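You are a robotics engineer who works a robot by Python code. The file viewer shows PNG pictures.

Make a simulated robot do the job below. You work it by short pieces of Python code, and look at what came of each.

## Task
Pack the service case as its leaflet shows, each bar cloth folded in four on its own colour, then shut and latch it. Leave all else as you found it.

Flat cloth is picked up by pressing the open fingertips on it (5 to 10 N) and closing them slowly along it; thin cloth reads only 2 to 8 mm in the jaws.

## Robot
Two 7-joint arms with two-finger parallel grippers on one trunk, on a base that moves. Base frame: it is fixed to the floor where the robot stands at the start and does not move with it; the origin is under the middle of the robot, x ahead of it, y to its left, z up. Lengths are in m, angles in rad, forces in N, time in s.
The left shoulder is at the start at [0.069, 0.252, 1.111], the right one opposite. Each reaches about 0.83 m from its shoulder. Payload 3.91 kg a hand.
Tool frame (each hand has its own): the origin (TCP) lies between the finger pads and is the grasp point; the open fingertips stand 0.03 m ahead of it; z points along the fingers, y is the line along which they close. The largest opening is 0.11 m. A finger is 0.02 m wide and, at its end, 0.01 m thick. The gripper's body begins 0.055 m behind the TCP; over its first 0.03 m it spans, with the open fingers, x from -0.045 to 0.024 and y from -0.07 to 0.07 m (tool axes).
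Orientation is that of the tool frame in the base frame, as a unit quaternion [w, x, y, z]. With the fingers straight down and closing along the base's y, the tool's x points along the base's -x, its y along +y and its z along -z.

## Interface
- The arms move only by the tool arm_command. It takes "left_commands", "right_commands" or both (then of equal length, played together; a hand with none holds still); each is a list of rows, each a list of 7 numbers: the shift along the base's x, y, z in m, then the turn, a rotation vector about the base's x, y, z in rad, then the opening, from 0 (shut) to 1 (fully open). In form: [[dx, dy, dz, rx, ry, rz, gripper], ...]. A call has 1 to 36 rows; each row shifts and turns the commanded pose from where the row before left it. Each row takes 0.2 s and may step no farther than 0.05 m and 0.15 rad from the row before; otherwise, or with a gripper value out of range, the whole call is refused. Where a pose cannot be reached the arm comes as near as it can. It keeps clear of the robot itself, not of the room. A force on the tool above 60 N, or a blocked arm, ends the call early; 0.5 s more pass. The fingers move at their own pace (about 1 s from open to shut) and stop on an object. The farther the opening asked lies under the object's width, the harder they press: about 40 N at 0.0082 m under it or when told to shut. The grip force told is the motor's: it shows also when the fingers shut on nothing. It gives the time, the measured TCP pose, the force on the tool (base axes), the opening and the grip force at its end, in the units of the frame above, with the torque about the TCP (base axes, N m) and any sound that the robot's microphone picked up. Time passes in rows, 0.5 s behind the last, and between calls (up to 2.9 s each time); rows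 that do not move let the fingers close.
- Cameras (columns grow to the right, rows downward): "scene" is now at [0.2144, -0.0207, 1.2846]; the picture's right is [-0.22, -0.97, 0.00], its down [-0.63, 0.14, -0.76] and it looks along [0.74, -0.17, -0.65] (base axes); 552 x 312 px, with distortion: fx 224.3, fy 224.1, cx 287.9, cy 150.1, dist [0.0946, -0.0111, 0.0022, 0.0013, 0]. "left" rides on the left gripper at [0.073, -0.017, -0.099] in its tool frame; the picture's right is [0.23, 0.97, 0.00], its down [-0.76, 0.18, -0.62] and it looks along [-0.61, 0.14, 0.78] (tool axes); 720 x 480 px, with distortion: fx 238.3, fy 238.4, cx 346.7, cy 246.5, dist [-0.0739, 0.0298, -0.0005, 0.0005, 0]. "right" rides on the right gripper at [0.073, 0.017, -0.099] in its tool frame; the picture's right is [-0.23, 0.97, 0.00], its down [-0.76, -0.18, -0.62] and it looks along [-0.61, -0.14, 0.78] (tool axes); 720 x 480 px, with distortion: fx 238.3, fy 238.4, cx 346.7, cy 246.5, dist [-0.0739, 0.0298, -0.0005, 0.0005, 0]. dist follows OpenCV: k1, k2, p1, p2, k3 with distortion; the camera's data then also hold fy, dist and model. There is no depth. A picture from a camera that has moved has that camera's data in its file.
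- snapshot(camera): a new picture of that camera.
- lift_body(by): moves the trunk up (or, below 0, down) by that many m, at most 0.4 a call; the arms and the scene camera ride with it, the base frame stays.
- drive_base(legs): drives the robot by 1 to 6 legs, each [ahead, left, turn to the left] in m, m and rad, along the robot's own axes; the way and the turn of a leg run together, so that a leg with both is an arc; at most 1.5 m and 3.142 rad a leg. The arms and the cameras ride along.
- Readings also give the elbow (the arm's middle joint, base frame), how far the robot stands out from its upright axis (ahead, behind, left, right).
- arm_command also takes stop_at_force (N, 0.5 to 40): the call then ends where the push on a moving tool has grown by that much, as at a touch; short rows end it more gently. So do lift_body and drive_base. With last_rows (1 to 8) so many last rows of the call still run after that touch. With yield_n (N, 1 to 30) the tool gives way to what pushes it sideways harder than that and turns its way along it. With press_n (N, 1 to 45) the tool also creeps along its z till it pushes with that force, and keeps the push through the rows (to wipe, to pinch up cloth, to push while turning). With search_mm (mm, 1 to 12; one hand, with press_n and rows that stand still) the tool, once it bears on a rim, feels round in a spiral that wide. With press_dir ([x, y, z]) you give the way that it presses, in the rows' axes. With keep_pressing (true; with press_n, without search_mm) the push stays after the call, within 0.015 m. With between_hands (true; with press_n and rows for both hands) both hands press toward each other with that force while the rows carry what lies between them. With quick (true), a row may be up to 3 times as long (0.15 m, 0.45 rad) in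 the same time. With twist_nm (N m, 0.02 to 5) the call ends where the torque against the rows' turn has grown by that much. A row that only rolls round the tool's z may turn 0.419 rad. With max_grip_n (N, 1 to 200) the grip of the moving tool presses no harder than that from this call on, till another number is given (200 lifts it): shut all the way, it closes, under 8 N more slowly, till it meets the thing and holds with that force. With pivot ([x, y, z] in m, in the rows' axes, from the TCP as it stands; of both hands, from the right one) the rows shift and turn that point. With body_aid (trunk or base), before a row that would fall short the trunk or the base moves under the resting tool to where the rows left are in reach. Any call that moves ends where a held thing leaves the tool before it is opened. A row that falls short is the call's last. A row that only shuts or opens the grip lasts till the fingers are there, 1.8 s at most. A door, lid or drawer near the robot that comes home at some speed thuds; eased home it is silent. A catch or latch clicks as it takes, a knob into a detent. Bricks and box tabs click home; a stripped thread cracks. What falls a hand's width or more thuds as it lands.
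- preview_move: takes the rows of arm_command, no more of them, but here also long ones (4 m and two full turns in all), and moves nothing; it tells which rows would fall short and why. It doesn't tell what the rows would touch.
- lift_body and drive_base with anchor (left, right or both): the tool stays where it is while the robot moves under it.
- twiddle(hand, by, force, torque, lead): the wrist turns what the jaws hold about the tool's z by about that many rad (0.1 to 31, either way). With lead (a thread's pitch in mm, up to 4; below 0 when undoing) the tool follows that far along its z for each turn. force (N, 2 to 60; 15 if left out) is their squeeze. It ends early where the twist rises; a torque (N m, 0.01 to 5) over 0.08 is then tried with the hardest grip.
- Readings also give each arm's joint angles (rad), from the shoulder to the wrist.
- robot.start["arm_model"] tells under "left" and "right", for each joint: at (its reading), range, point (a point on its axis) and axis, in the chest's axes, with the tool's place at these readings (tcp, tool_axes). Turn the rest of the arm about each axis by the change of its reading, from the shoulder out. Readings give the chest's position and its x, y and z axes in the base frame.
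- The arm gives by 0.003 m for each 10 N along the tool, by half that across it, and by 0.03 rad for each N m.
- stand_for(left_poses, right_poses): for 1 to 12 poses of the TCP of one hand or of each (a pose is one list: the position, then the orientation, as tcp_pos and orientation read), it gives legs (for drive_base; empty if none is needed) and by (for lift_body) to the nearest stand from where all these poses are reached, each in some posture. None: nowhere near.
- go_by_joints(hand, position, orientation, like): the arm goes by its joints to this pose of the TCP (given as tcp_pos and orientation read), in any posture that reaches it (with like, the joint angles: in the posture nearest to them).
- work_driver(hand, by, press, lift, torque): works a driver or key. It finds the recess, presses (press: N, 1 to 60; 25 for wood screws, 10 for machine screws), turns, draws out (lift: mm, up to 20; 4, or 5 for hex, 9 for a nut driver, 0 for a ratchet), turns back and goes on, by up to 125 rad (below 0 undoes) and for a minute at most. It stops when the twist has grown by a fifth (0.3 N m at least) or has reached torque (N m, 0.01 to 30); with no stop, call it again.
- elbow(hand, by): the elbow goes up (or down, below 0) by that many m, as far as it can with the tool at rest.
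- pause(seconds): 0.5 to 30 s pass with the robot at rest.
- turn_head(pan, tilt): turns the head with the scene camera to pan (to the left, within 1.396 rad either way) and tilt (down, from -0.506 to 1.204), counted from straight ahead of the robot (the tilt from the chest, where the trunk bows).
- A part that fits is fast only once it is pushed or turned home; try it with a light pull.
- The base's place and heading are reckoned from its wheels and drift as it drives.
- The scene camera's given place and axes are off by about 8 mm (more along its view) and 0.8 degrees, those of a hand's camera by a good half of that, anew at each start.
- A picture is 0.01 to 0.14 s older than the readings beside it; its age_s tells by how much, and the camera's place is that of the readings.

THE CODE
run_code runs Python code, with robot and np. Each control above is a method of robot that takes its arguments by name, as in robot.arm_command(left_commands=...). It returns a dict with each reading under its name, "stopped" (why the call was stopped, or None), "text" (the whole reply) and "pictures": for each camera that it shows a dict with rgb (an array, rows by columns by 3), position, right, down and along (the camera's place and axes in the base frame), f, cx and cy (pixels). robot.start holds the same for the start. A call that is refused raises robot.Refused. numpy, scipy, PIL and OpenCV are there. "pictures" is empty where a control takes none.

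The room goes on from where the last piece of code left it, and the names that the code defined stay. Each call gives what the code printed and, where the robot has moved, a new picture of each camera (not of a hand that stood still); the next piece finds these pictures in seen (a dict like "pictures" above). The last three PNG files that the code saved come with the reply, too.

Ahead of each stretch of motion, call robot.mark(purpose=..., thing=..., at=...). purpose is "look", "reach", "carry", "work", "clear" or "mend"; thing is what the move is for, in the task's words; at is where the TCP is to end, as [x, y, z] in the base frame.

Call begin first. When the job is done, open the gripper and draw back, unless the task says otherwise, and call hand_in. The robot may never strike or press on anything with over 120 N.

Request:
begin()

```text
The code runs in /workdir/runs/start0.
time: 0.0
left_tcp_pos: [0.5522, 0.1229, 1.0501]
left_orientation: [0.0, -0.001, 1.0, 0.0]
left_force: [0.1, 0.4, 0.5]
left_wrist_torque: [-0.01, -0.01, 0.02]
left_grip_width: 0.11
left_grasp_force: 0.0
left_joint angles: [2.419, 0.443, -1.693, 1.466, 1.874, -1.63, 1.014]
left_elbow: [0.3632, 0.3664, 1.2133]
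right_tcp_pos: [0.3752, -0.2145, 1.0505]
right_orientation: [-0.001, 0.001, 1.0, 0.0]
right_force: [0.3, 0.3, -1.1]
right_wrist_torque: [0.0, -0.02, 0.03]
right_grip_width: 0.1101
right_grasp_force: 0.0
right_joint angles: [1.981, 0.841, -0.99, 2.236, -1.292, 2.007, -1.703]
right_elbow: [0.3082, -0.4832, 1.1054]
trunk travel left (down, up): [-0.375, 0.139]
robot x, y, heading: [-0.0001, -0.0005, 0.002]
stands out: [0.603, 0.3, 0.439, 0.559]
chest position: [0.0514, -0.0003, 1.1202]
chest axes: [[0.8749, 0.0, -0.4843], [0.0, 1.0, 0.0], [0.4843, 0.0, 0.8749]]
head pan, tilt: [-0.225, 0.705]
at 0 s; pictures: scene, right, left
```

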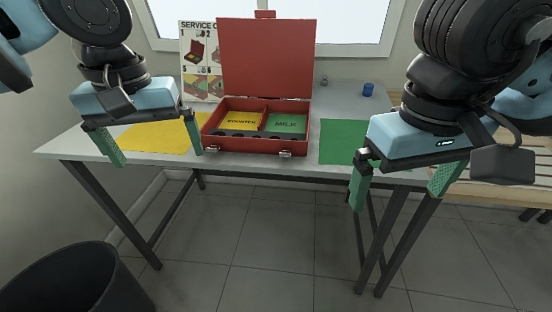

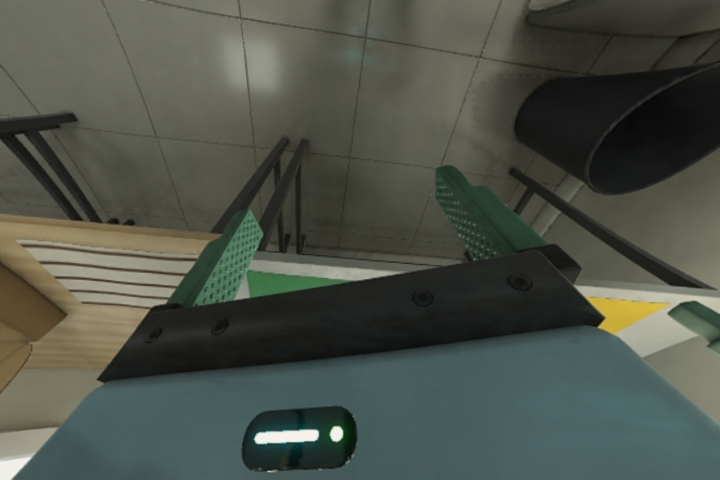

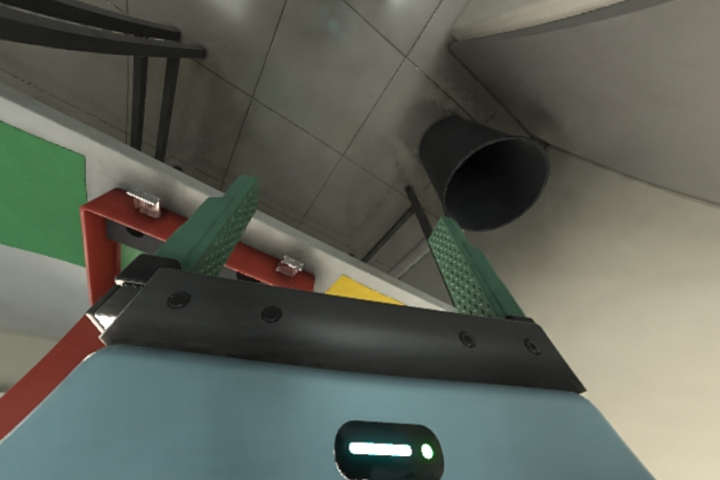

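```python
import numpy as np, cv2, json
from PIL import Image
print(robot.start.keys())
for k,v in robot.start.items():
    if k not in('pictures','text'): print(k, v)
for c,p in robot.start['pictures'].items():
    print(c,{k:(v if k!='rgb' else v.shape) for k,v in p.items()})
p=robot.start['pictures']['scene']['rgb']
Image.fromarray(p).resize((552*3,312*3),Image.LANCZOS).save('s.png')
Image.fromarray(p[0:170,160:400]).resize((240*6,170*6),Image.LANCZOS).save('s2.png')
print([m for m in dir(robot) if not m.startswith('_')])
```

```text
dict_keys(['stopped', 'text', 'time', 'left_tcp_pos', 'left_orientation', 'left_force', 'left_wrist_torque', 'left_grip_width', 'left_grasp_force', 'left_joint angles', 'left_elbow', 'right_tcp_pos', 'right_orientation', 'right_force', 'right_wrist_torque', 'right_grip_width', 'right_grasp_force', 'right_joint angles', 'right_elbow', 'trunk travel left (down, up)', 'robot x, y, heading', 'stands out', 'chest position', 'chest axes', 'head pan, tilt', 'pictures', 'arm_model'])
stopped None
time 0.0
left_tcp_pos [0.5522, 0.1229, 1.0501]
left_orientation [0.0, -0.001, 1.0, 0.0]
left_force [0.1, 0.4, 0.5]
left_wrist_torque [-0.01, -0.01, 0.02]
left_grip_width 0.11
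left_grasp_force 0.0
left_joint angles [2.419, 0.443, -1.693, 1.466, 1.874, -1.63, 1.014]
left_elbow [0.3632, 0.3664, 1.2133]
right_tcp_pos [0.3752, -0.2145, 1.0505]
right_orientation [-0.001, 0.001, 1.0, 0.0]
right_force [0.3, 0.3, -1.1]
right_wrist_torque [0.0, -0.02, 0.03]
right_grip_width 0.1101
right_grasp_force 0.0
right_joint angles [1.981, 0.841, -0.99, 2.236, -1.292, 2.007, -1.703]
right_elbow [0.3082, -0.4832, 1.1054]
trunk travel left (down, up) [-0.375, 0.139]
robot x, y, heading [-0.0001, -0.0005, 0.002]
stands out [0.603, 0.3, 0.439, 0.559]
chest position [0.0514, -0.0003, 1.1202]
chest axes [[0.8749, 0.0, -0.4843], [0.0, 1.0, 0.0], [0.4843, 0.0, 0.8749]]
head pan, tilt [-0.225, 0.705]
arm_model {'left': {'at': [2.41885, 0.44419, -1.69367, 1.4666, 1.87483, -1.62926, 1.01369], 'range': [[-1.15192, 2.96706], [-0.40143, 2.56563], [-2.56563, 2.56563], [0.03491, 2.51327], [-2.86234, 2.86234], [-2.00713, 2.00713], [-3.00197, 3.00197]], 'point': [[0.02, 0.182, 0.0], [0.02, 0.252, 0.0], [0.0796, 0.2949, 0.0676], [0.23, 0.3681, 0.2325], [0.2893, 0.3005, 0.2823], [0.38, 0.1236, 0.3466], [0.4067, 0.1236, 0.2985]], 'axis': [[0.0, -1.0, 0.0], [-0.75, 0.0, 0.6615], [-0.5973, -0.4297, -0.6772], [0.7095, 0.1106, -0.696], [-0.4341, 0.8466, -0.308], [-0.7421, -0.5299, -0.4106], [-0.4845, 0.0007, 0.8748]], 'slides': [False, False, False, False, False, False, False], 'tcp': [0.4721, 0.1235, 0.1804], 'tool_axes': [[-0.8748, -0.0013, -0.4845], [-0.0008, 1.0, -0.0012], [0.4845, -0.0007, -0.8748]]}, 'right': {'at': [1.98025, 0.8409, -0.98943, 2.23577, -1.29172, 2.00695, -1.70344], 'range': [[-1.15192, 2.96706], [-0.40143, 2.56563], [-2.56563, 2.56563], [0.03491, 2.51327], [-2.86234, 2.86234], [-2.00713, 2.00713], [-3.00197, 3.00197]], 'point': [[0.02, -0.182, 0.0], [0.02, -0.252,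 0.0], [0.0811, -0.3264, 0.0265], [0.2341, -0.4833, 0.1109], [0.2453, -0.4023, 0.1731], [0.2245, -0.2146, 0.2625], [0.2511, -0.2146, 0.2144]], 'axis': [[0.0, -1.0, 0.0], [0.3981, 0.0, -0.9174], [0.6116, -0.7453, 0.2654], [-0.7081, -0.3661, 0.6038], [-0.0997, 0.8984, 0.4278], [-0.867, 0.1325, -0.4803], [0.4846, 0.0001, -0.8747]], 'slides': [False, False, False, False, False, False, False], 'tcp': [0.3166, -0.2146, 0.0963], 'tool_axes': [[-0.8747, 0.0002, -0.4846], [0.0001, 1.0, 0.0002], [0.4846, 0.0001, -0.8747]]}}
scene {'position': array([ 0.2144, -0.0207,  1.2846]), 'right': array([-0.2225, -0.9749,  0.    ]), 'down': array([-0.6316,  0.1441, -0.7618]), 'along': array([ 0.7427, -0.1695, -0.6478]), 'f': 224.3, 'cx': 287.9, 'cy': 150.1, 'fy': 224.1, 'dist': array([ 0.0946, -0.0111,  0.0022,  0.0013,  0.    ]), 'model': 'radial', 'age_s': 0.038, 'rgb': (312, 552, 3)}
right {'position': array([ 0.3012, -0.1981,  1.1493]), 'right': array([2.274e-01, 9.738e-01, 8.000e-04]), 'down': array([ 0.761 , -0.1782,  0.6239]), 'along': array([ 0.6077, -0.1413, -0.7816]), 'f': 238.3, 'cx': 346.7, 'cy': 246.5, 'fy': 238.4, 'dist': array([-0.0739,  0.0298, -0.0005,  0.0005,  0.    ]), 'model': 'radial', 'age_s': 0.042, 'rgb': (480, 720, 3)}
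left {'position': array([0.4789, 0.1056, 1.1483]), 'right': array([-2.291e-01,  9.734e-01, -9.000e-04]), 'down': array([0.7606, 0.1797, 0.6238]), 'along': array([ 0.6073,  0.1422, -0.7816]), 'f': 238.3, 'cx': 346.7, 'cy': 246.5, 'fy': 238.4, 'dist': array([-0.0739,  0.0298, -0.0005,  0.0005,  0.    ]), 'model': 'radial', 'age_s': 0.024, 'rgb': (480, 720, 3)}
['Refused', 'start']
at 0 s; pictures: s.png, s2.png
```

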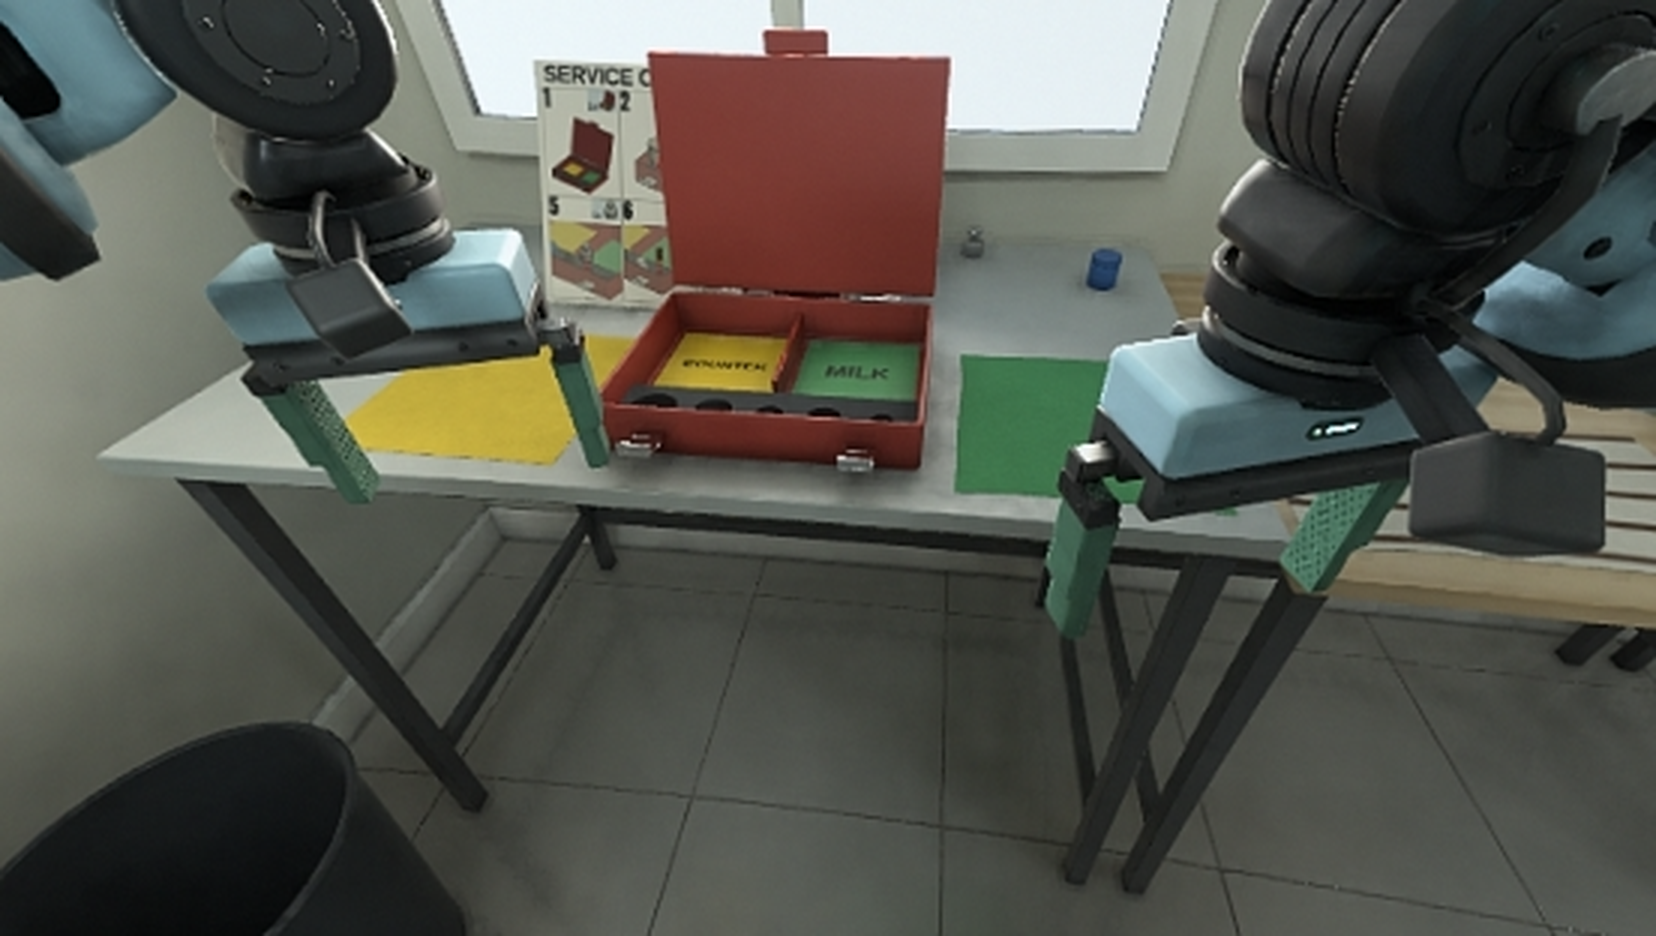

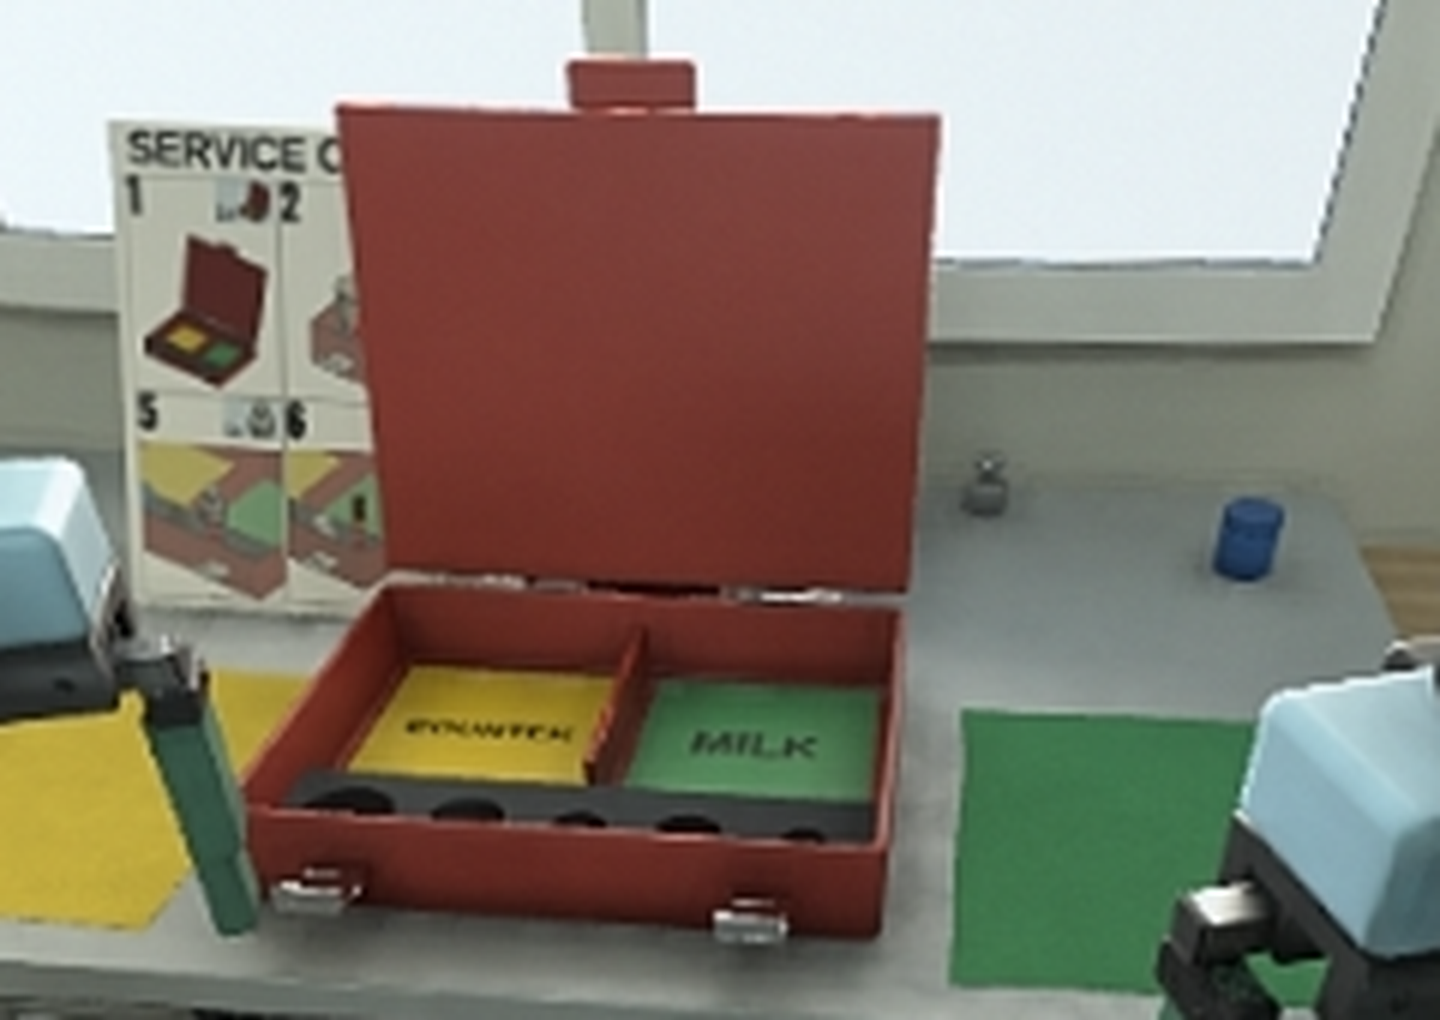

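```python
from scipy.spatial.transform import Rotation as Rot
def Kd(p):
    return np.array([[p['f'],0,p['cx']],[0,p.get('fy',p['f']),p['cy']],[0,0,1.]]), np.array(p['dist'],float)
def Rc(p): return np.array([p['right'],p['down'],p['along']],float).T
def ray(p,uv):
    K,d=Kd(p)
    n=cv2.undistortPointsIter(np.array([[uv]],float),K,d,None,None,(3,100,1e-9))[0,0]
    v=Rc(p)@np.array([n[0],n[1],1.]); return np.array(p['position'],float), v/np.linalg.norm(v)
def onz(p,uv,z):
    o,v=ray(p,uv); return o+v*(z-o[2])/v[2]
def proj(p,X):
    K,d=Kd(p); X=np.atleast_2d(np.array(X,float))
    c=(X-np.array(p['position']))@Rc(p)
    return cv2.projectPoints(c.reshape(-1,1,3),np.zeros(3),np.zeros(3),K,d)[0].reshape(-1,2)
def tri(obs):
    A=np.zeros((3,3));b=np.zeros(3)
    for p,uv in obs:
        o,v=ray(p,uv);M=np.eye(3)-np.outer(v,v);A+=M;b+=M@o
    X=np.linalg.solve(A,b)
    return X,[float(np.round(np.linalg.norm(proj(p,X)[0]-uv),1)) for p,uv in obs]
def crop(p,x0,y0,x1,y1,s,name,grid=True):
    im=p['rgb'] if isinstance(p,dict) else p
    c=cv2.resize(im[y0:y1,x0:x1],None,fx=s,fy=s,interpolation=cv2.INTER_CUBIC).copy()
    if grid:
        st=10 if (x1-x0)<=200 else (20 if (x1-x0)<=400 else 50)
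        for x in range((x0+st-1)//st*st,x1,st):
            X=int((x-x0+.5)*s); cv2.line(c,(X,0),(X,8),(255,0,255),1); cv2.putText(c,str(x),(X-12,20),0,0.4,(255,0,255),1)
        for y in range((y0+st-1)//st*st,y1,st):
            Y=int((y-y0+.5)*s); cv2.line(c,(0,Y),(8,Y),(255,0,255),1); cv2.putText(c,str(y),(10,Y+4),0,0.4,(255,0,255),1)
    Image.fromarray(c).save(name)
np.set_printoptions(precision=4,suppress=True,linewidth=150)
S0=robot.start['pictures']['scene'];L0=robot.start['pictures']['left'];R0=robot.start['pictures']['right']
crop(L0,0,100,360,340,4,'a.png'); crop(S0,180,80,380,180,8,'b.png')
```

```text
at 0 s; pictures: a.png, b.png
```

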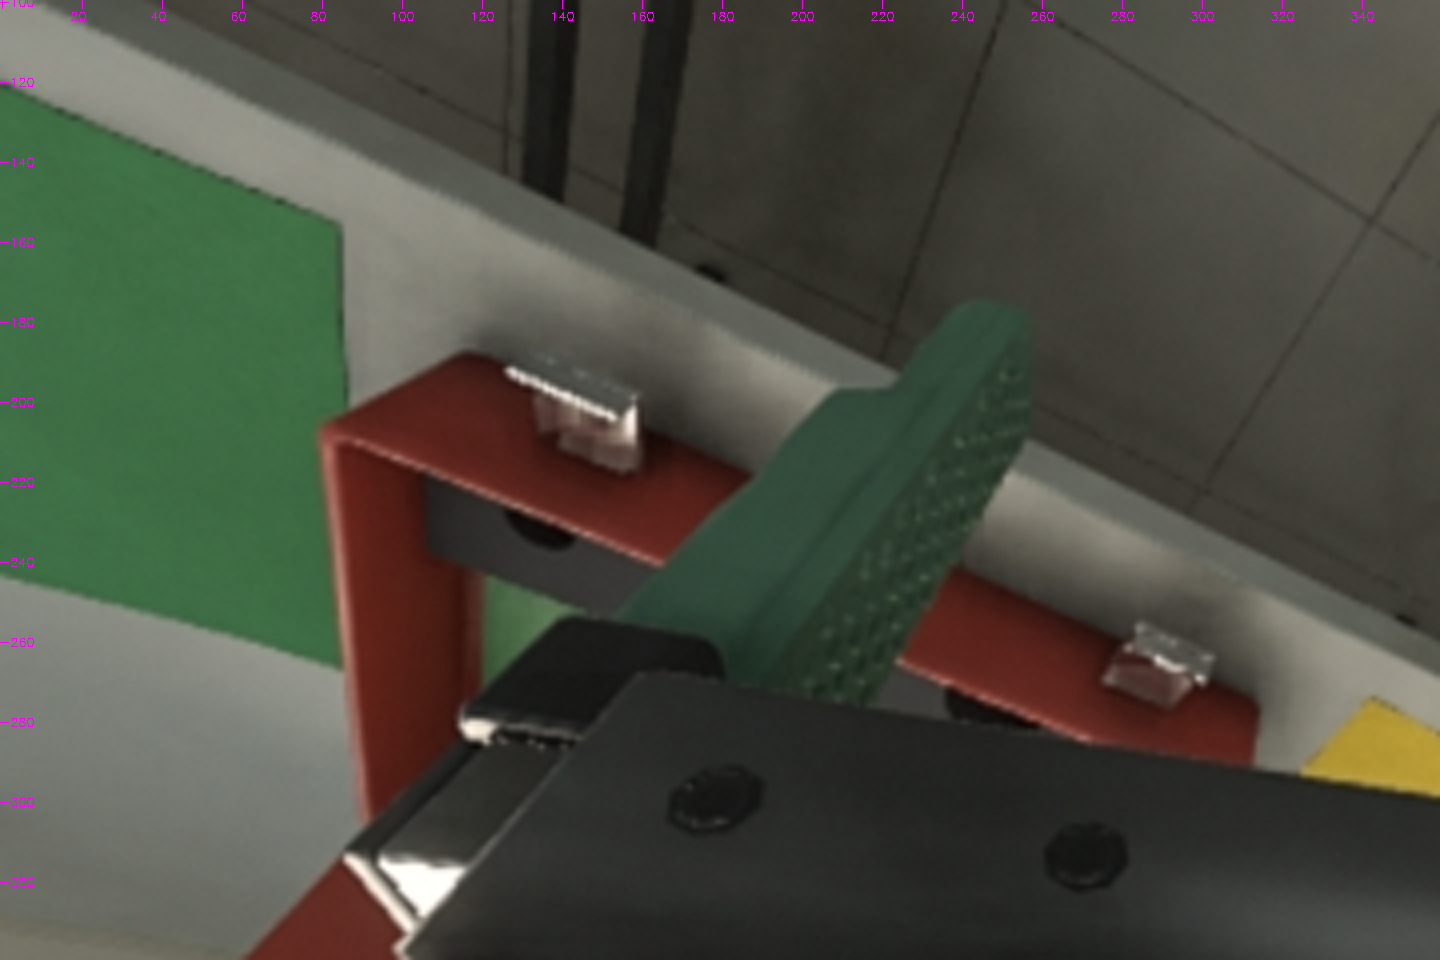

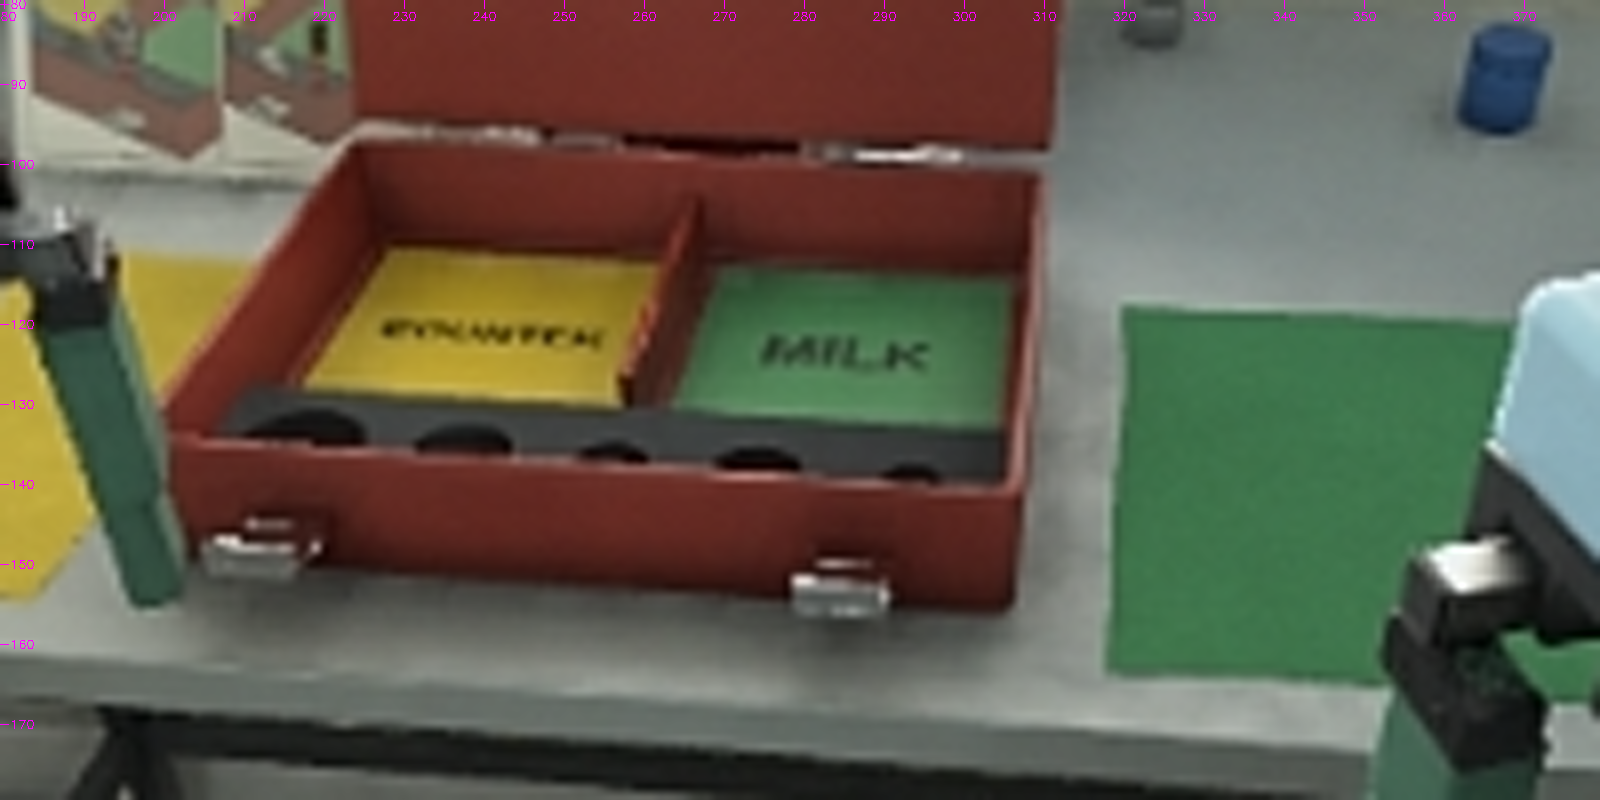

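```python
print('green near-left',tri([(S0,(317.5,163)),(L0,(84.5,155.5))]))
print('case top FR',tri([(S0,(306.5,140.5)),(L0,(80,207))]))
print('case bot FR',tri([(S0,(305.5,155.5)),(L0,(116,187))]))
print('yellow near right',tri([(S0,(184,154.3)),(L0,(342,273.5))]))
print('case bot FL',tri([(S0,(203,148.5)),(L0,(314,276))]))
```

```text
green near-left (array([ 0.647 , -0.2057,  0.8432]), [0.1, 0.3])
case top FR (array([ 0.686 , -0.1818,  0.8997]), [0.4, 1.0])
case bot FR (array([ 0.6849, -0.1815,  0.8442]), [0.3, 0.6])
yellow near right (array([0.798 , 0.1722, 0.8221]), [0.5, 0.7])
case bot FL (array([0.8249, 0.121 , 0.8142]), [0.5, 0.8])
at 0 s; pictures: none, as the robot has not moved
```

```python
zt=0.84
pts={'tab FL':(33,152.5),'tab F mid':(280,167.3),'tab FR':(428,181),'tab BR':(383,81),'g NL':(317.5,163),'g FL':(319.5,117.5),'case FR':(305.5,155.5),'case FL':(203,148.5),'y NR':(184,154.3),'y NL':(112,146),'blue':(367,94),'steel':(324,84),'leaf L':(183,101),'leaf mid':(218,103)}
for k,uv in pts.items(): print(k,onz(S0,uv,zt))
for k,uv in {'FR':(306.5,140.5),'FL':(200,133.5),'BL':(224,97),'BR':(310,101)}.items(): print(k,onz(S0,uv,0.897))
print('bin',onz(S0,(100,300),0.0),onz(S0,(100,243),0.35))
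print('legs',onz(S0,(158,268),0),onz(S0,(358,293),0),onz(S0,(378,296),0))
crop(S0,340,60,552,230,6,'a.png')
```

```text
tab FL [0.8747 0.5586 0.84  ]
tab F mid [ 0.6564 -0.0989  0.84  ]
tab FR [ 0.5264 -0.4587  0.84  ]
tab BR [ 1.1093 -0.6764  0.84  ]
g NL [ 0.6498 -0.2069  0.84  ]
g FL [ 0.8789 -0.2915  0.84  ]
case FR [ 0.6883 -0.1825  0.84  ]
case FL [0.7894 0.1138 0.84  ]
y NR [0.774  0.1654 0.84  ]
y NL [0.8608 0.3711 0.84  ]
blue [ 1.0084 -0.5456  0.84  ]
steel [ 1.1474 -0.4045  0.84  ]
leaf L [1.1151 0.2055 0.84  ]
leaf mid [1.0712 0.0712 0.84  ]
FR [ 0.6878 -0.1823  0.897 ]
FL [0.7876 0.1085 0.897 ]
BL [1.0026 0.0385 0.897 ]
BR [ 0.9055 -0.2593  0.897 ]
bin [ 0.8196  0.7553 -0.    ] [0.8816 0.627  0.35  ]
legs [0.901 0.53  0.   ] [ 0.551  -0.4513  0.    ] [ 0.521  -0.5401  0.    ]
at 0 s; pictures: a.png
```

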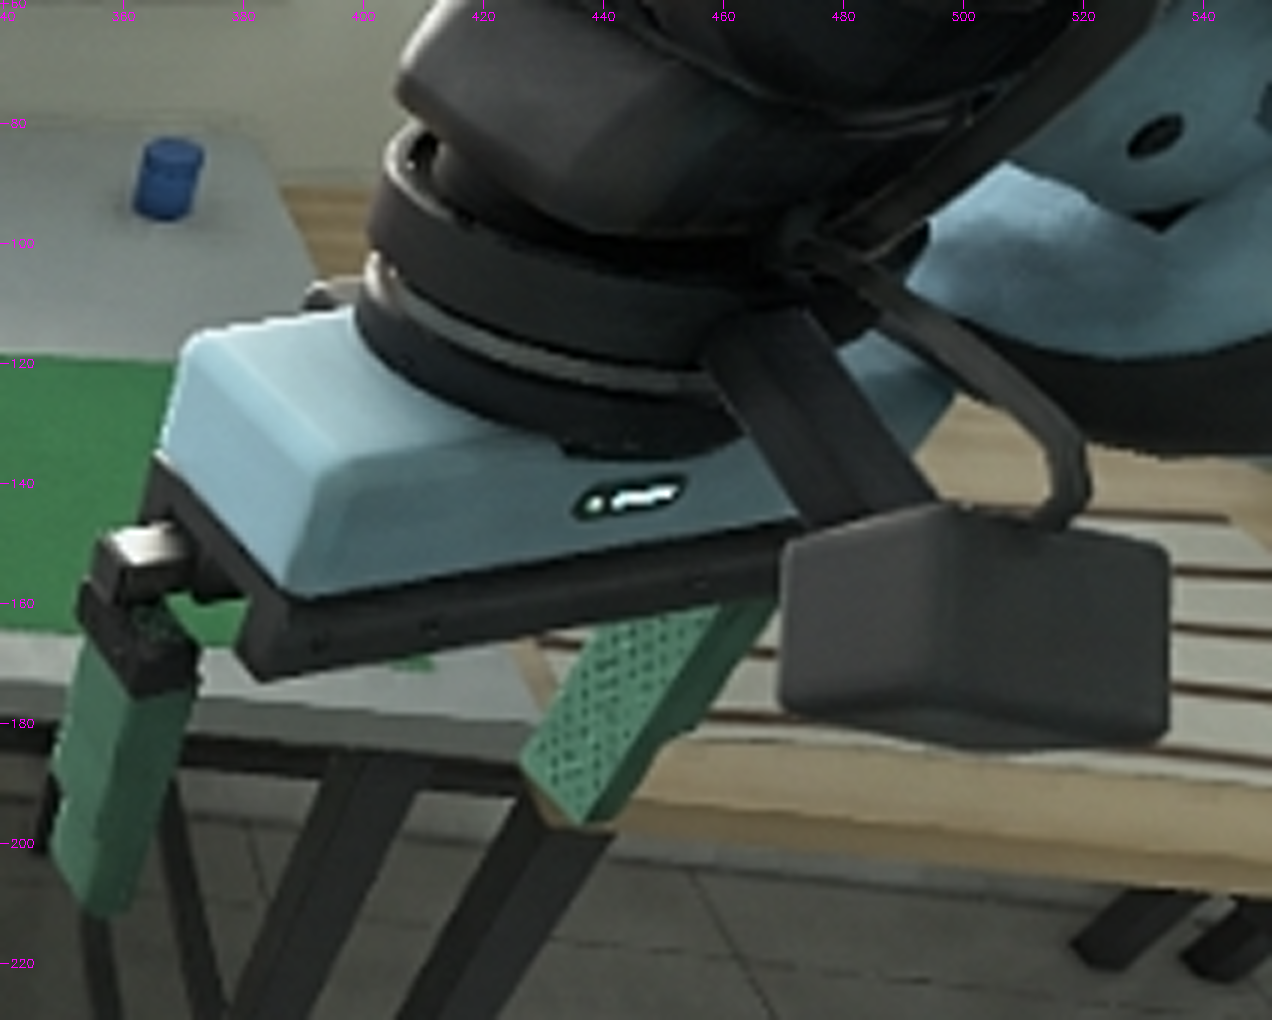

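```python
th=np.arctan2(0.5264-0.8747,-0.4587-0.5586); 
a=np.array([0.8747-0.5264,0.5586+0.4587]);a/=np.linalg.norm(a)
V=np.array([a[0],a[1],0]);U=np.array([a[1],-a[0],0]);print(U,V,np.arctan2(U[1],U[0]))
def uvz(X): return np.array([X@U,X@V,X[2]])
for k,uv in pts.items(): print(k,uvz(onz(S0,uv,zt)))
def onv(p,uv,v):
    o,d=ray(p,uv); return o+d*(v-o@V)/(d@V)
print('lid TL',uvz(onv(S0,(216.3,17.3),0.358)))
print('lid TR',uvz(onv(S0,(316.3,19),0.05)))
print('leaf TL',uvz(onv(S0,(178,20),0.556)))
Image.fromarray(R0['rgb'][::-1,::-1]).resize((1440,960),Image.LANCZOS).save('a.png')
crop(S0,170,10,240,110,12,'b.png')
```

```text
[ 0.9461 -0.3239  0.    ] [0.3239 0.9461 0.    ] -0.32986754570606425
tab FL [0.6466 0.8118 0.84  ]
tab F mid [0.6531 0.1191 0.84  ]
tab FR [ 0.6466 -0.2635  0.84  ]
tab BR [ 1.2686 -0.2806  0.84  ]
g NL [0.6818 0.0148 0.84  ]
g FL [0.9259 0.009  0.84  ]
case FR [0.7103 0.0503 0.84  ]
case FL [0.71   0.3634 0.84  ]
y NR [0.6787 0.4072 0.84  ]
y NL [0.6942 0.6299 0.84  ]
blue [ 1.1308 -0.1896  0.84  ]
steel [ 1.2166 -0.011   0.84  ]
leaf L [0.9885 0.5556 0.84  ]
leaf mid [0.9904 0.4143 0.84  ]
lid TL [1.0001 0.358  1.1323]
lid TR [0.1561 0.05   1.2946]
leaf TL [1.1315 0.556  1.0918]
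at 0 s; pictures: a.png, b.png
```

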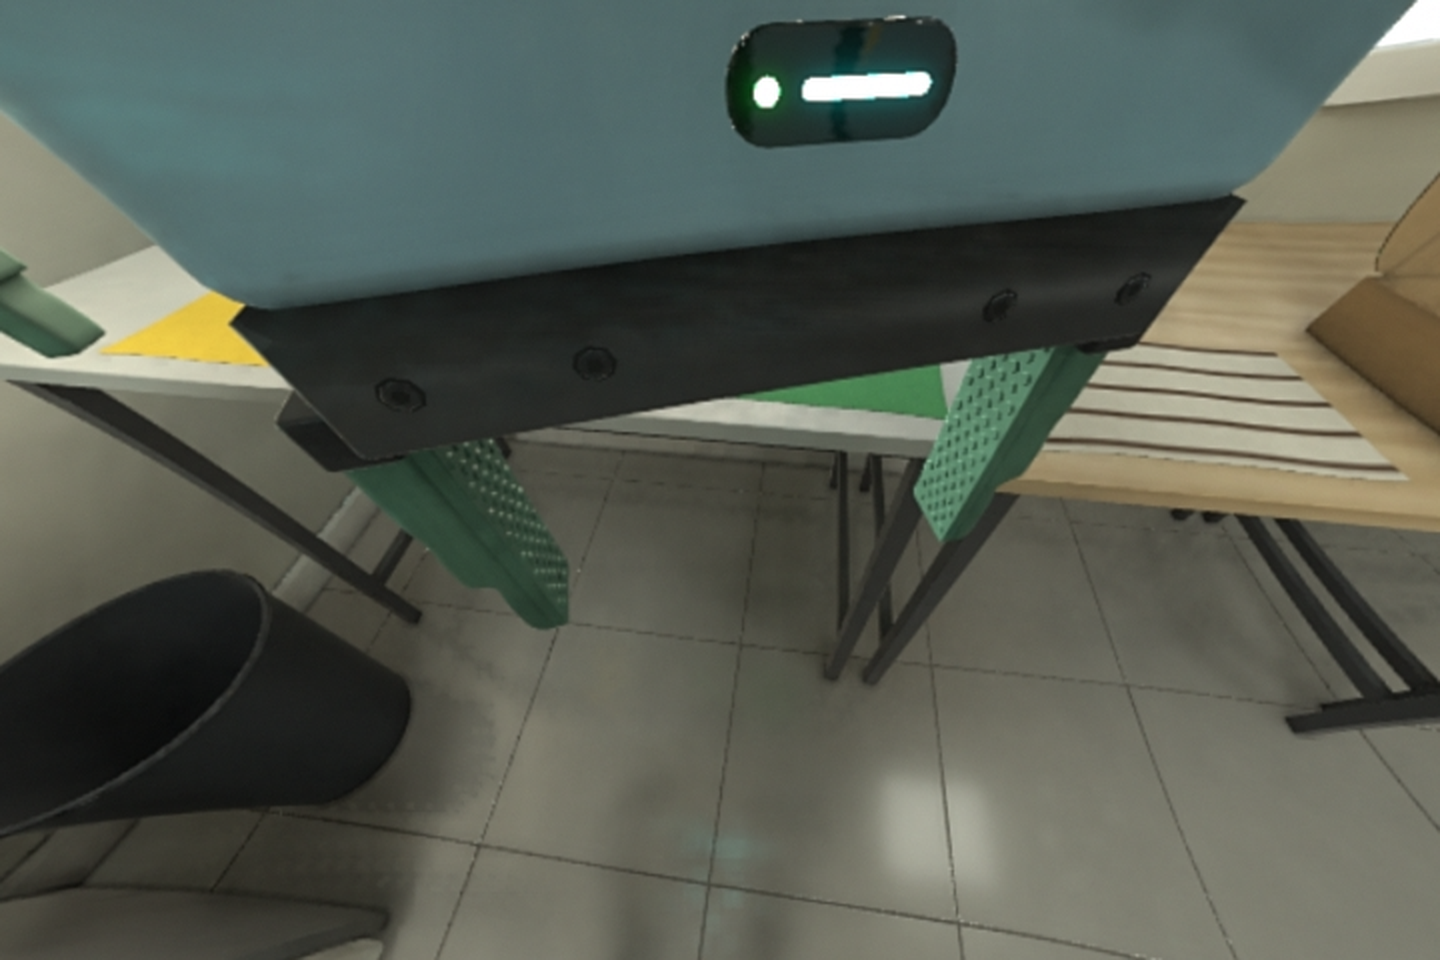

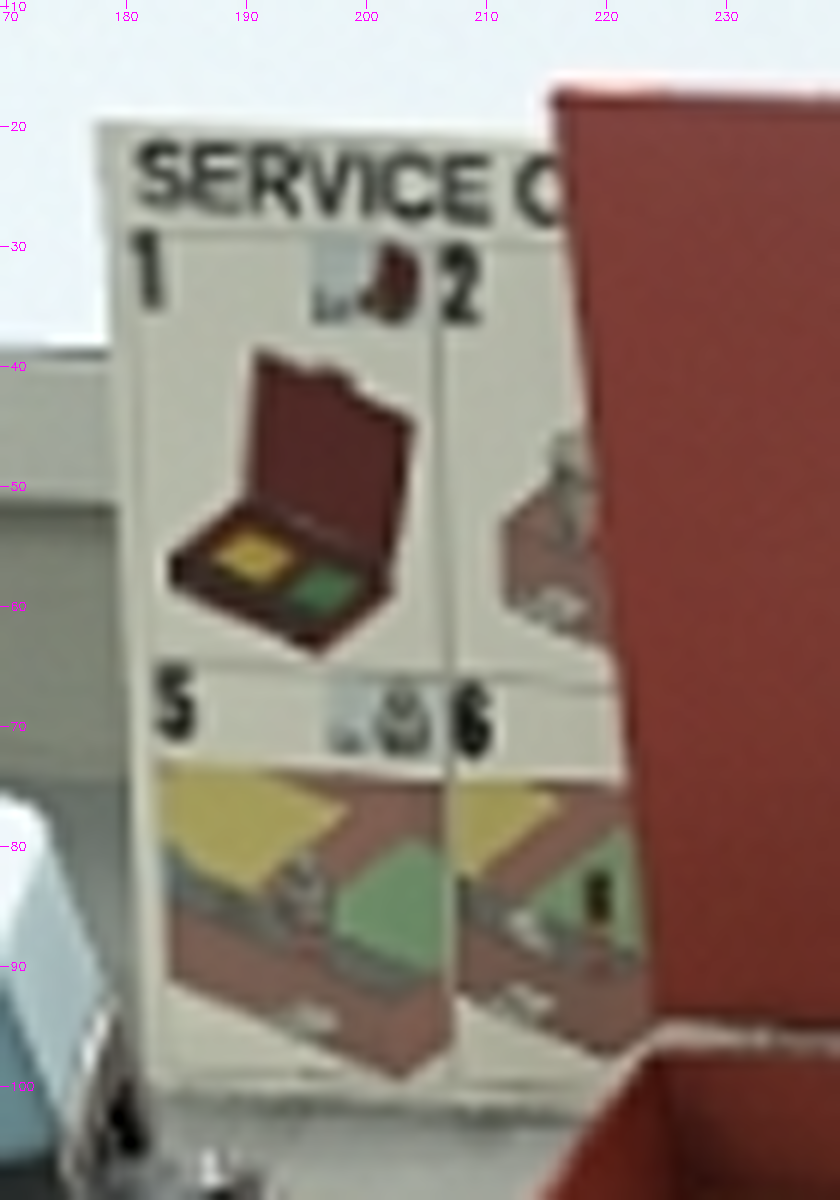

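```python
def W(u,v,z): return u*U+v*V+np.array([0,0,z])
yaw0=np.arctan2(U[1],U[0])
Rdown=np.array([[-1,0,0],[0,1,0],[0,0,-1.]])
def Rz(a): return Rot.from_rotvec([0,0,a]).as_matrix()
def RT(yaw=0,pitch=0,roll=0):
    # yaw about z from table-forward; pitch>0: fingers lean forward (away); roll>0: fingers lean to the left
    return Rz(yaw0+yaw)@Rot.from_rotvec([0,-pitch,0]).as_matrix()@Rot.from_rotvec([roll,0,0]).as_matrix()@Rdown
def Q(R): q=Rot.from_matrix(R).as_quat(); return [float(q[3]),float(q[0]),float(q[1]),float(q[2])]
def Rq(q): return Rot.from_quat([q[1],q[2],q[3],q[0]]).as_matrix()
def pose(X,R): return [float(x) for x in X]+Q(R)
for uv in [(200,0),(350,0),(500,0),(700,0)]: print(onz(R0,uv,0.0),onz(R0,uv,0.3))
print('bin',[uvz(onz(R0,uv,0)) for uv in [(515,125),(540,85),(560,78)]])
r=robot.stand_for(left_poses=[pose(W(0.70,0.62,0.87),RT()),pose(W(0.92,0.62,0.87),RT()),pose(W(0.92,0.42,0.87),RT()),pose(W(1.05,0.45,1.2),RT(0,0.5))]);print(r['text'])
r=robot.stand_for(right_poses=[pose(W(1.21,0,0.87),RT(0,0.5)),pose(W(0.74,0.2,0.9),RT(0,0.5))]);print(r['text'])
r=robot.stand_for(right_poses=[pose(W(1.21,0,0.87),RT(0,0.0))]);print(r['text'])
```

```text
[ 0.0174 -0.6528  0.    ] [ 0.0914 -0.5341  0.3   ]
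[ 0.1337 -0.1468  0.    ] [ 0.1774 -0.1602  0.3   ]
[0.2544 0.3576 0.    ] [0.2666 0.2125 0.3   ]
[0.4483 0.965  0.    ] [0.4099 0.6614 0.3   ]
bin [array([0.4885, 0.6885, 0.    ]), array([0.335 , 0.7108, 0.    ]), array([0.3057, 0.7765, 0.    ])]
legs: [[0.525, -0.075, 0.0]]
by: 0.0
legs: [[0.45, -0.075, 0.0], [0.0, 0.0, 0.262]]
by: 0.0
legs: [[0.525, 0.0, 0.0], [0.0, 0.0, 0.262]]
by: 0.0
at 0 s; pictures: scene
```

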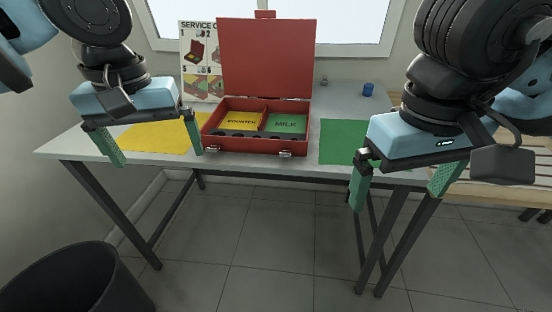

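```python
print('box',uvz(onz(R0,(65,315),0.84)),uvz(onz(R0,(1,264),0.84)))
print('stripe',[uvz(onz(R0,uv,0.84)) for uv in [(15,240),(81,302)]])
print('wall floor',[uvz(onz(S0,uv,0.0)) for uv in [(168,180),(120,238)]], uvz(onz(L0,(452,45),0)))
print('hidden thing',uvz(onz(S0,(392,112),0.85)))
st={'last':robot.start}
def upd(r):
    st['last']=r; return r
def cur(h):
    r=st['last']; return np.array(r[h+'_tcp_pos'],float),Rq(r[h+'_orientation'])
grip={'left':1.0,'right':1.0}
def show(r,hs=('left','right')):
    print('t',r['time'],'stopped:',r['stopped'])
    for h in hs:
        X=np.array(r[h+'_tcp_pos']);R=Rq(r[h+'_orientation'])
        print(h,'uvz',uvz(X),'z-ax',uvz(R[:,2]),'y-ax',uvz(R[:,1]),'F',uvz(np.array(r[h+'_force'])).round(1),'T',uvz(np.array(r[h+'_wrist_torque'])).round(2),'w',r[h+'_grip_width'],'gf',r[h+'_grasp_force'])
        print('   q',r[h+'_joint angles'],'elbow',uvz(np.array(r[h+'_elbow'])))
    known=('time','left_','right_','trunk','robot x','stands','chest','head')
    for l in r['text'].split('\n'):
        if not l.startswith(known): print('  >',l)
from scipy.spatial.transform import Slerp
from scipy.interpolate import PchipInterpolator
def samples(h,wps,start=None):
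    # wps: list of (X,R,g); returns dense path, rounded corners by pchip
    X0,R0_=start if start else cur(h)
    Xs=[X0];Rs=[R0_];gs=[grip[h]]
    for w in wps:
        Xs.append(np.array(w[0],float) if w[0] is not None else Xs[-1]);Rs.append(w[1] if len(w)>1 and w[1] is not None else Rs[-1]);gs.append(w[2] if len(w)>2 and w[2] is not None else gs[-1])
    return Xs,Rs,gs
def seglen(Xs,Rs,step,rstep):
    return np.array([max(np.linalg.norm(Xs[i+1]-Xs[i])/step,Rot.from_matrix(Rs[i+1]@Rs[i].T).magnitude()/rstep,1e-3) for i in range(len(Xs)-1)])
def mkrows(paths,step=0.04,rstep=0.12,smooth=True,n=None,hold=0):
    data={h:samples(h,w) for h,w in paths.items()}
    Ls={h:seglen(d[0],d[1],step,rstep) for h,d in data.items()}
    if len(set(len(l) for l in Ls.values()))==1:
        m=np.max(list(Ls.values()),axis=0); Ls={h:m for h in Ls}
    N=n or max(1,int(np.ceil(max(l.sum() for l in Ls.values())-1e-6)))
    while True:
        out={};ok=True
        for h,(Xs,Rs,gs) in data.items():
            s=np.r_[0,np.cumsum(Ls[h])];s/=s[-1]
            t=np.linspace(0,1,N+1)
            Y=np.array([uvz(x) for x in Xs])
            P=PchipInterpolator(s,Y)(t) if smooth and len(Xs)>2 else np.array([np.interp(t,s,Y[:,k]) for k in range(3)]).T
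            P=np.array([W(*p) for p in P])
            RR=Slerp(s,Rot.from_matrix(np.array(Rs)))(np.clip(t,0,s[-1]))
            G=np.interp(t,s,gs)
            rows=[]
            for i in range(N):
                d=P[i+1]-P[i];rv=(RR[i+1]*RR[i].inv()).as_rotvec()
                if np.linalg.norm(d)>0.0495 or np.linalg.norm(rv)>0.148: ok=False
                rows.append([float(x) for x in [*d,*rv,np.clip(G[i+1],0,1)]])
            rows+= [[0,0,0,0,0,0,float(gs[-1])]]*hold
            out[h]=rows
        if ok: return out
        N+=1
def prev(paths,**k):
    rows=mkrows(paths,**k)
    print('rows',len(list(rows.values())[0]))
    r=robot.preview_move(**{h+'_commands':v for h,v in rows.items()});print(r['text']);return r
def go(paths,step=0.04,rstep=0.12,smooth=True,n=None,hold=0,quiet=False,**kw):
    rows=mkrows(paths,step,rstep,smooth,n,hold)
    N=len(list(rows.values())[0])
    for i in range(0,N,36):
        r=upd(robot.arm_command(**{h+'_commands':v[i:i+36] for h,v in rows.items()},**kw))
        if r['stopped']: break
    for h,v in rows.items(): grip[h]=v[-1][6]
    if not quiet: show(r,list(paths))
    return r
Rb=lambda yaw=0,pitch=0,roll=0: RT(yaw-yaw0,pitch,roll)
prev({'left':[([0.42,0.31,1.10],Rb(-0.3,0.6))],'right':[([0.40,-0.36,1.02],Rb(0,0.45))]})
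```

```text
box [ 0.8582 -0.6845  0.84  ] [ 0.6976 -0.6807  0.84  ]
stripe [array([ 0.6367, -0.6175,  0.84  ]), array([ 0.8051, -0.621 ,  0.84  ])]
wall floor [array([1.2753, 1.0653, 0.    ]), array([0.8235, 1.1009, 0.    ])] [0.16   0.5603 0.    ]
hidden thing [ 0.9715 -0.2504  0.85  ]
rows 6
every row is in reach
at 0 s; pictures: scene
```

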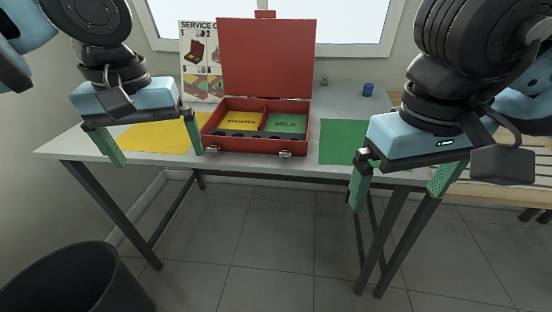

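```python
X,e=tri([(L0,(451,44)),(R0,(527,21))]);print(X,uvz(X),e)
crop(L0,400,0,720,240,4,'a.png');crop(R0,480,0,720,200,4,'b.png')
```

```text
[ 0.3301  0.4806 -0.0292] [ 0.1566  0.5617 -0.0292] [1.1, 1.5]
at 0 s; pictures: a.png, b.png
```

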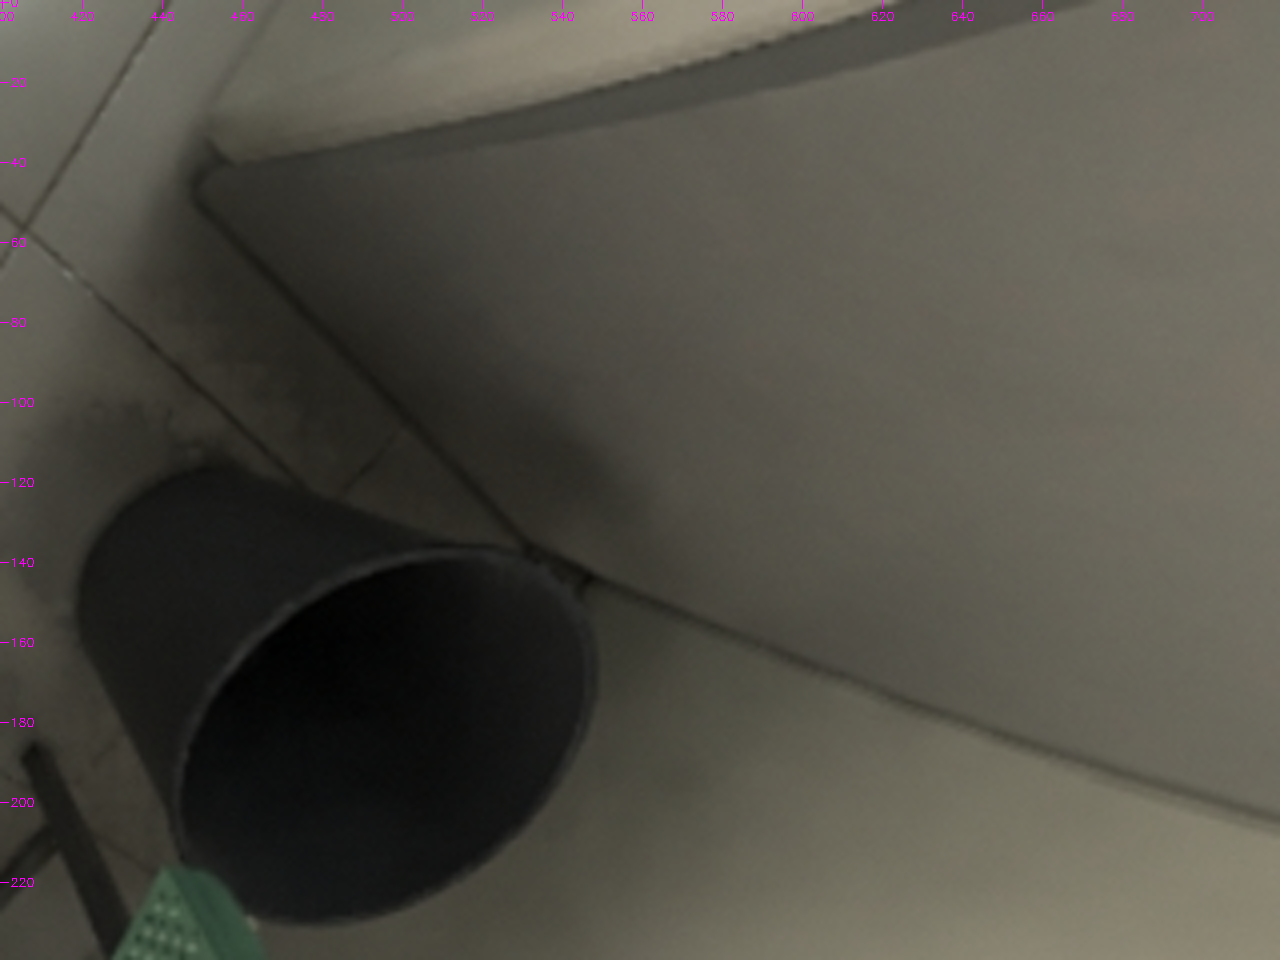

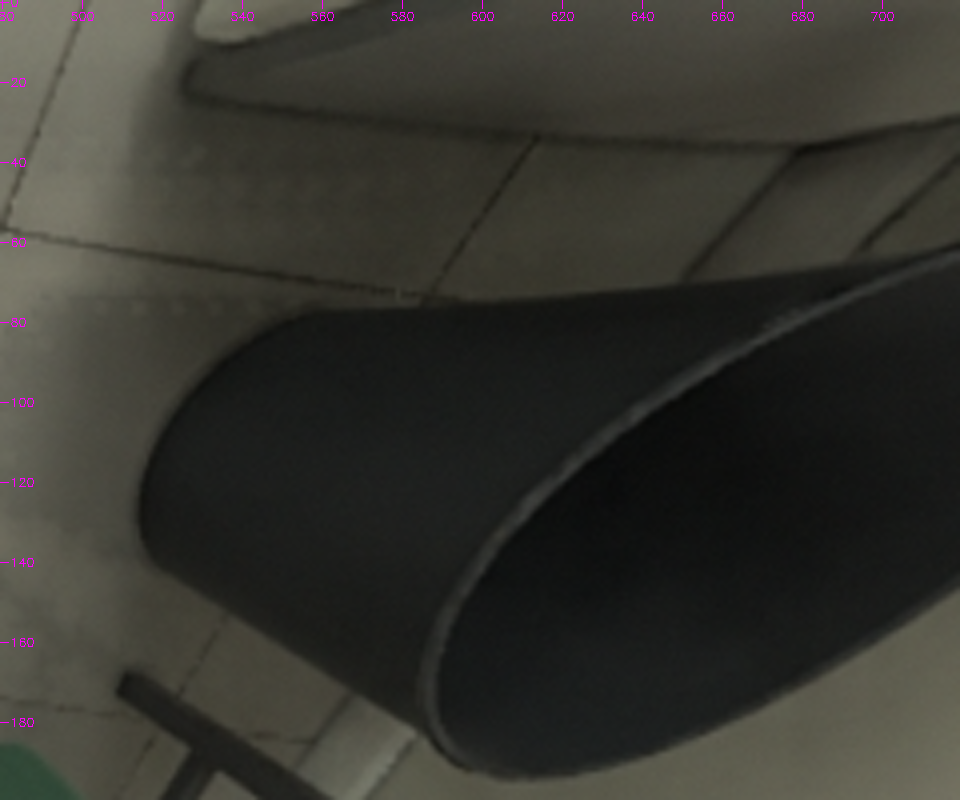

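```python
def leg_to(u,v,hd=None):
    x,y,h=st['last']['robot x, y, heading']
    hd=yaw0 if hd is None else hd
    d=(Rz(-h)@(W(u,v,0)-np.array([x,y,0])))[:2];t=hd-h
    if abs(t)<1e-4: return [float(d[0]),float(d[1]),0.0]
    M=np.array([[np.sin(t)/t,-(1-np.cos(t))/t],[(1-np.cos(t))/t,np.sin(t)/t]])
    a=np.linalg.solve(M,d);return [float(a[0]),float(a[1]),float(t)]
def base():
    x,y,h=st['last']['robot x, y, heading'];return uvz(np.array([x,y,0]))[:2],h-yaw0
robot.mark(purpose='reach',thing='service case',at=W(0.82,0.27,1.05).tolist())
l=leg_to(0.27,0.15);print(l)
r=upd(robot.drive_base(legs=[l]));show(r);print(base(),r['stands out'])
```

```text
[0.2924245812896104, 0.10433060943988343, -0.33186754570606425]
t 2.4 stopped: None
left uvz [0.8142 0.2718 1.0494] z-ax [ 0.  0. -1.] y-ax [0.0017 1.     0.    ] F [-0.3 -0.6  0.3] T [-0.03 -0.   -0.01] w 0.11 gf 0.0
   q [2.419, 0.443, -1.693, 1.466, 1.874, -1.628, 1.014] elbow [0.6273 0.5162 1.2133]
right uvz [ 0.6363 -0.0653  1.0512] z-ax [ 0.  0. -1.] y-ax [0.0057 1.     0.    ] F [0.1 0.1 0.4] T [-0.01 -0.01 -0.02] w 0.1101 gf 0.0
   q [1.981, 0.841, -0.99, 2.236, -1.292, 2.007, -1.703] elbow [ 0.5699 -0.3336  1.1058]
(array([0.2605, 0.1476]), np.float64(-0.0021324542939357705)) [0.604, 0.299, 0.439, 0.559]
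at 2 s; pictures: scene, right, left
```

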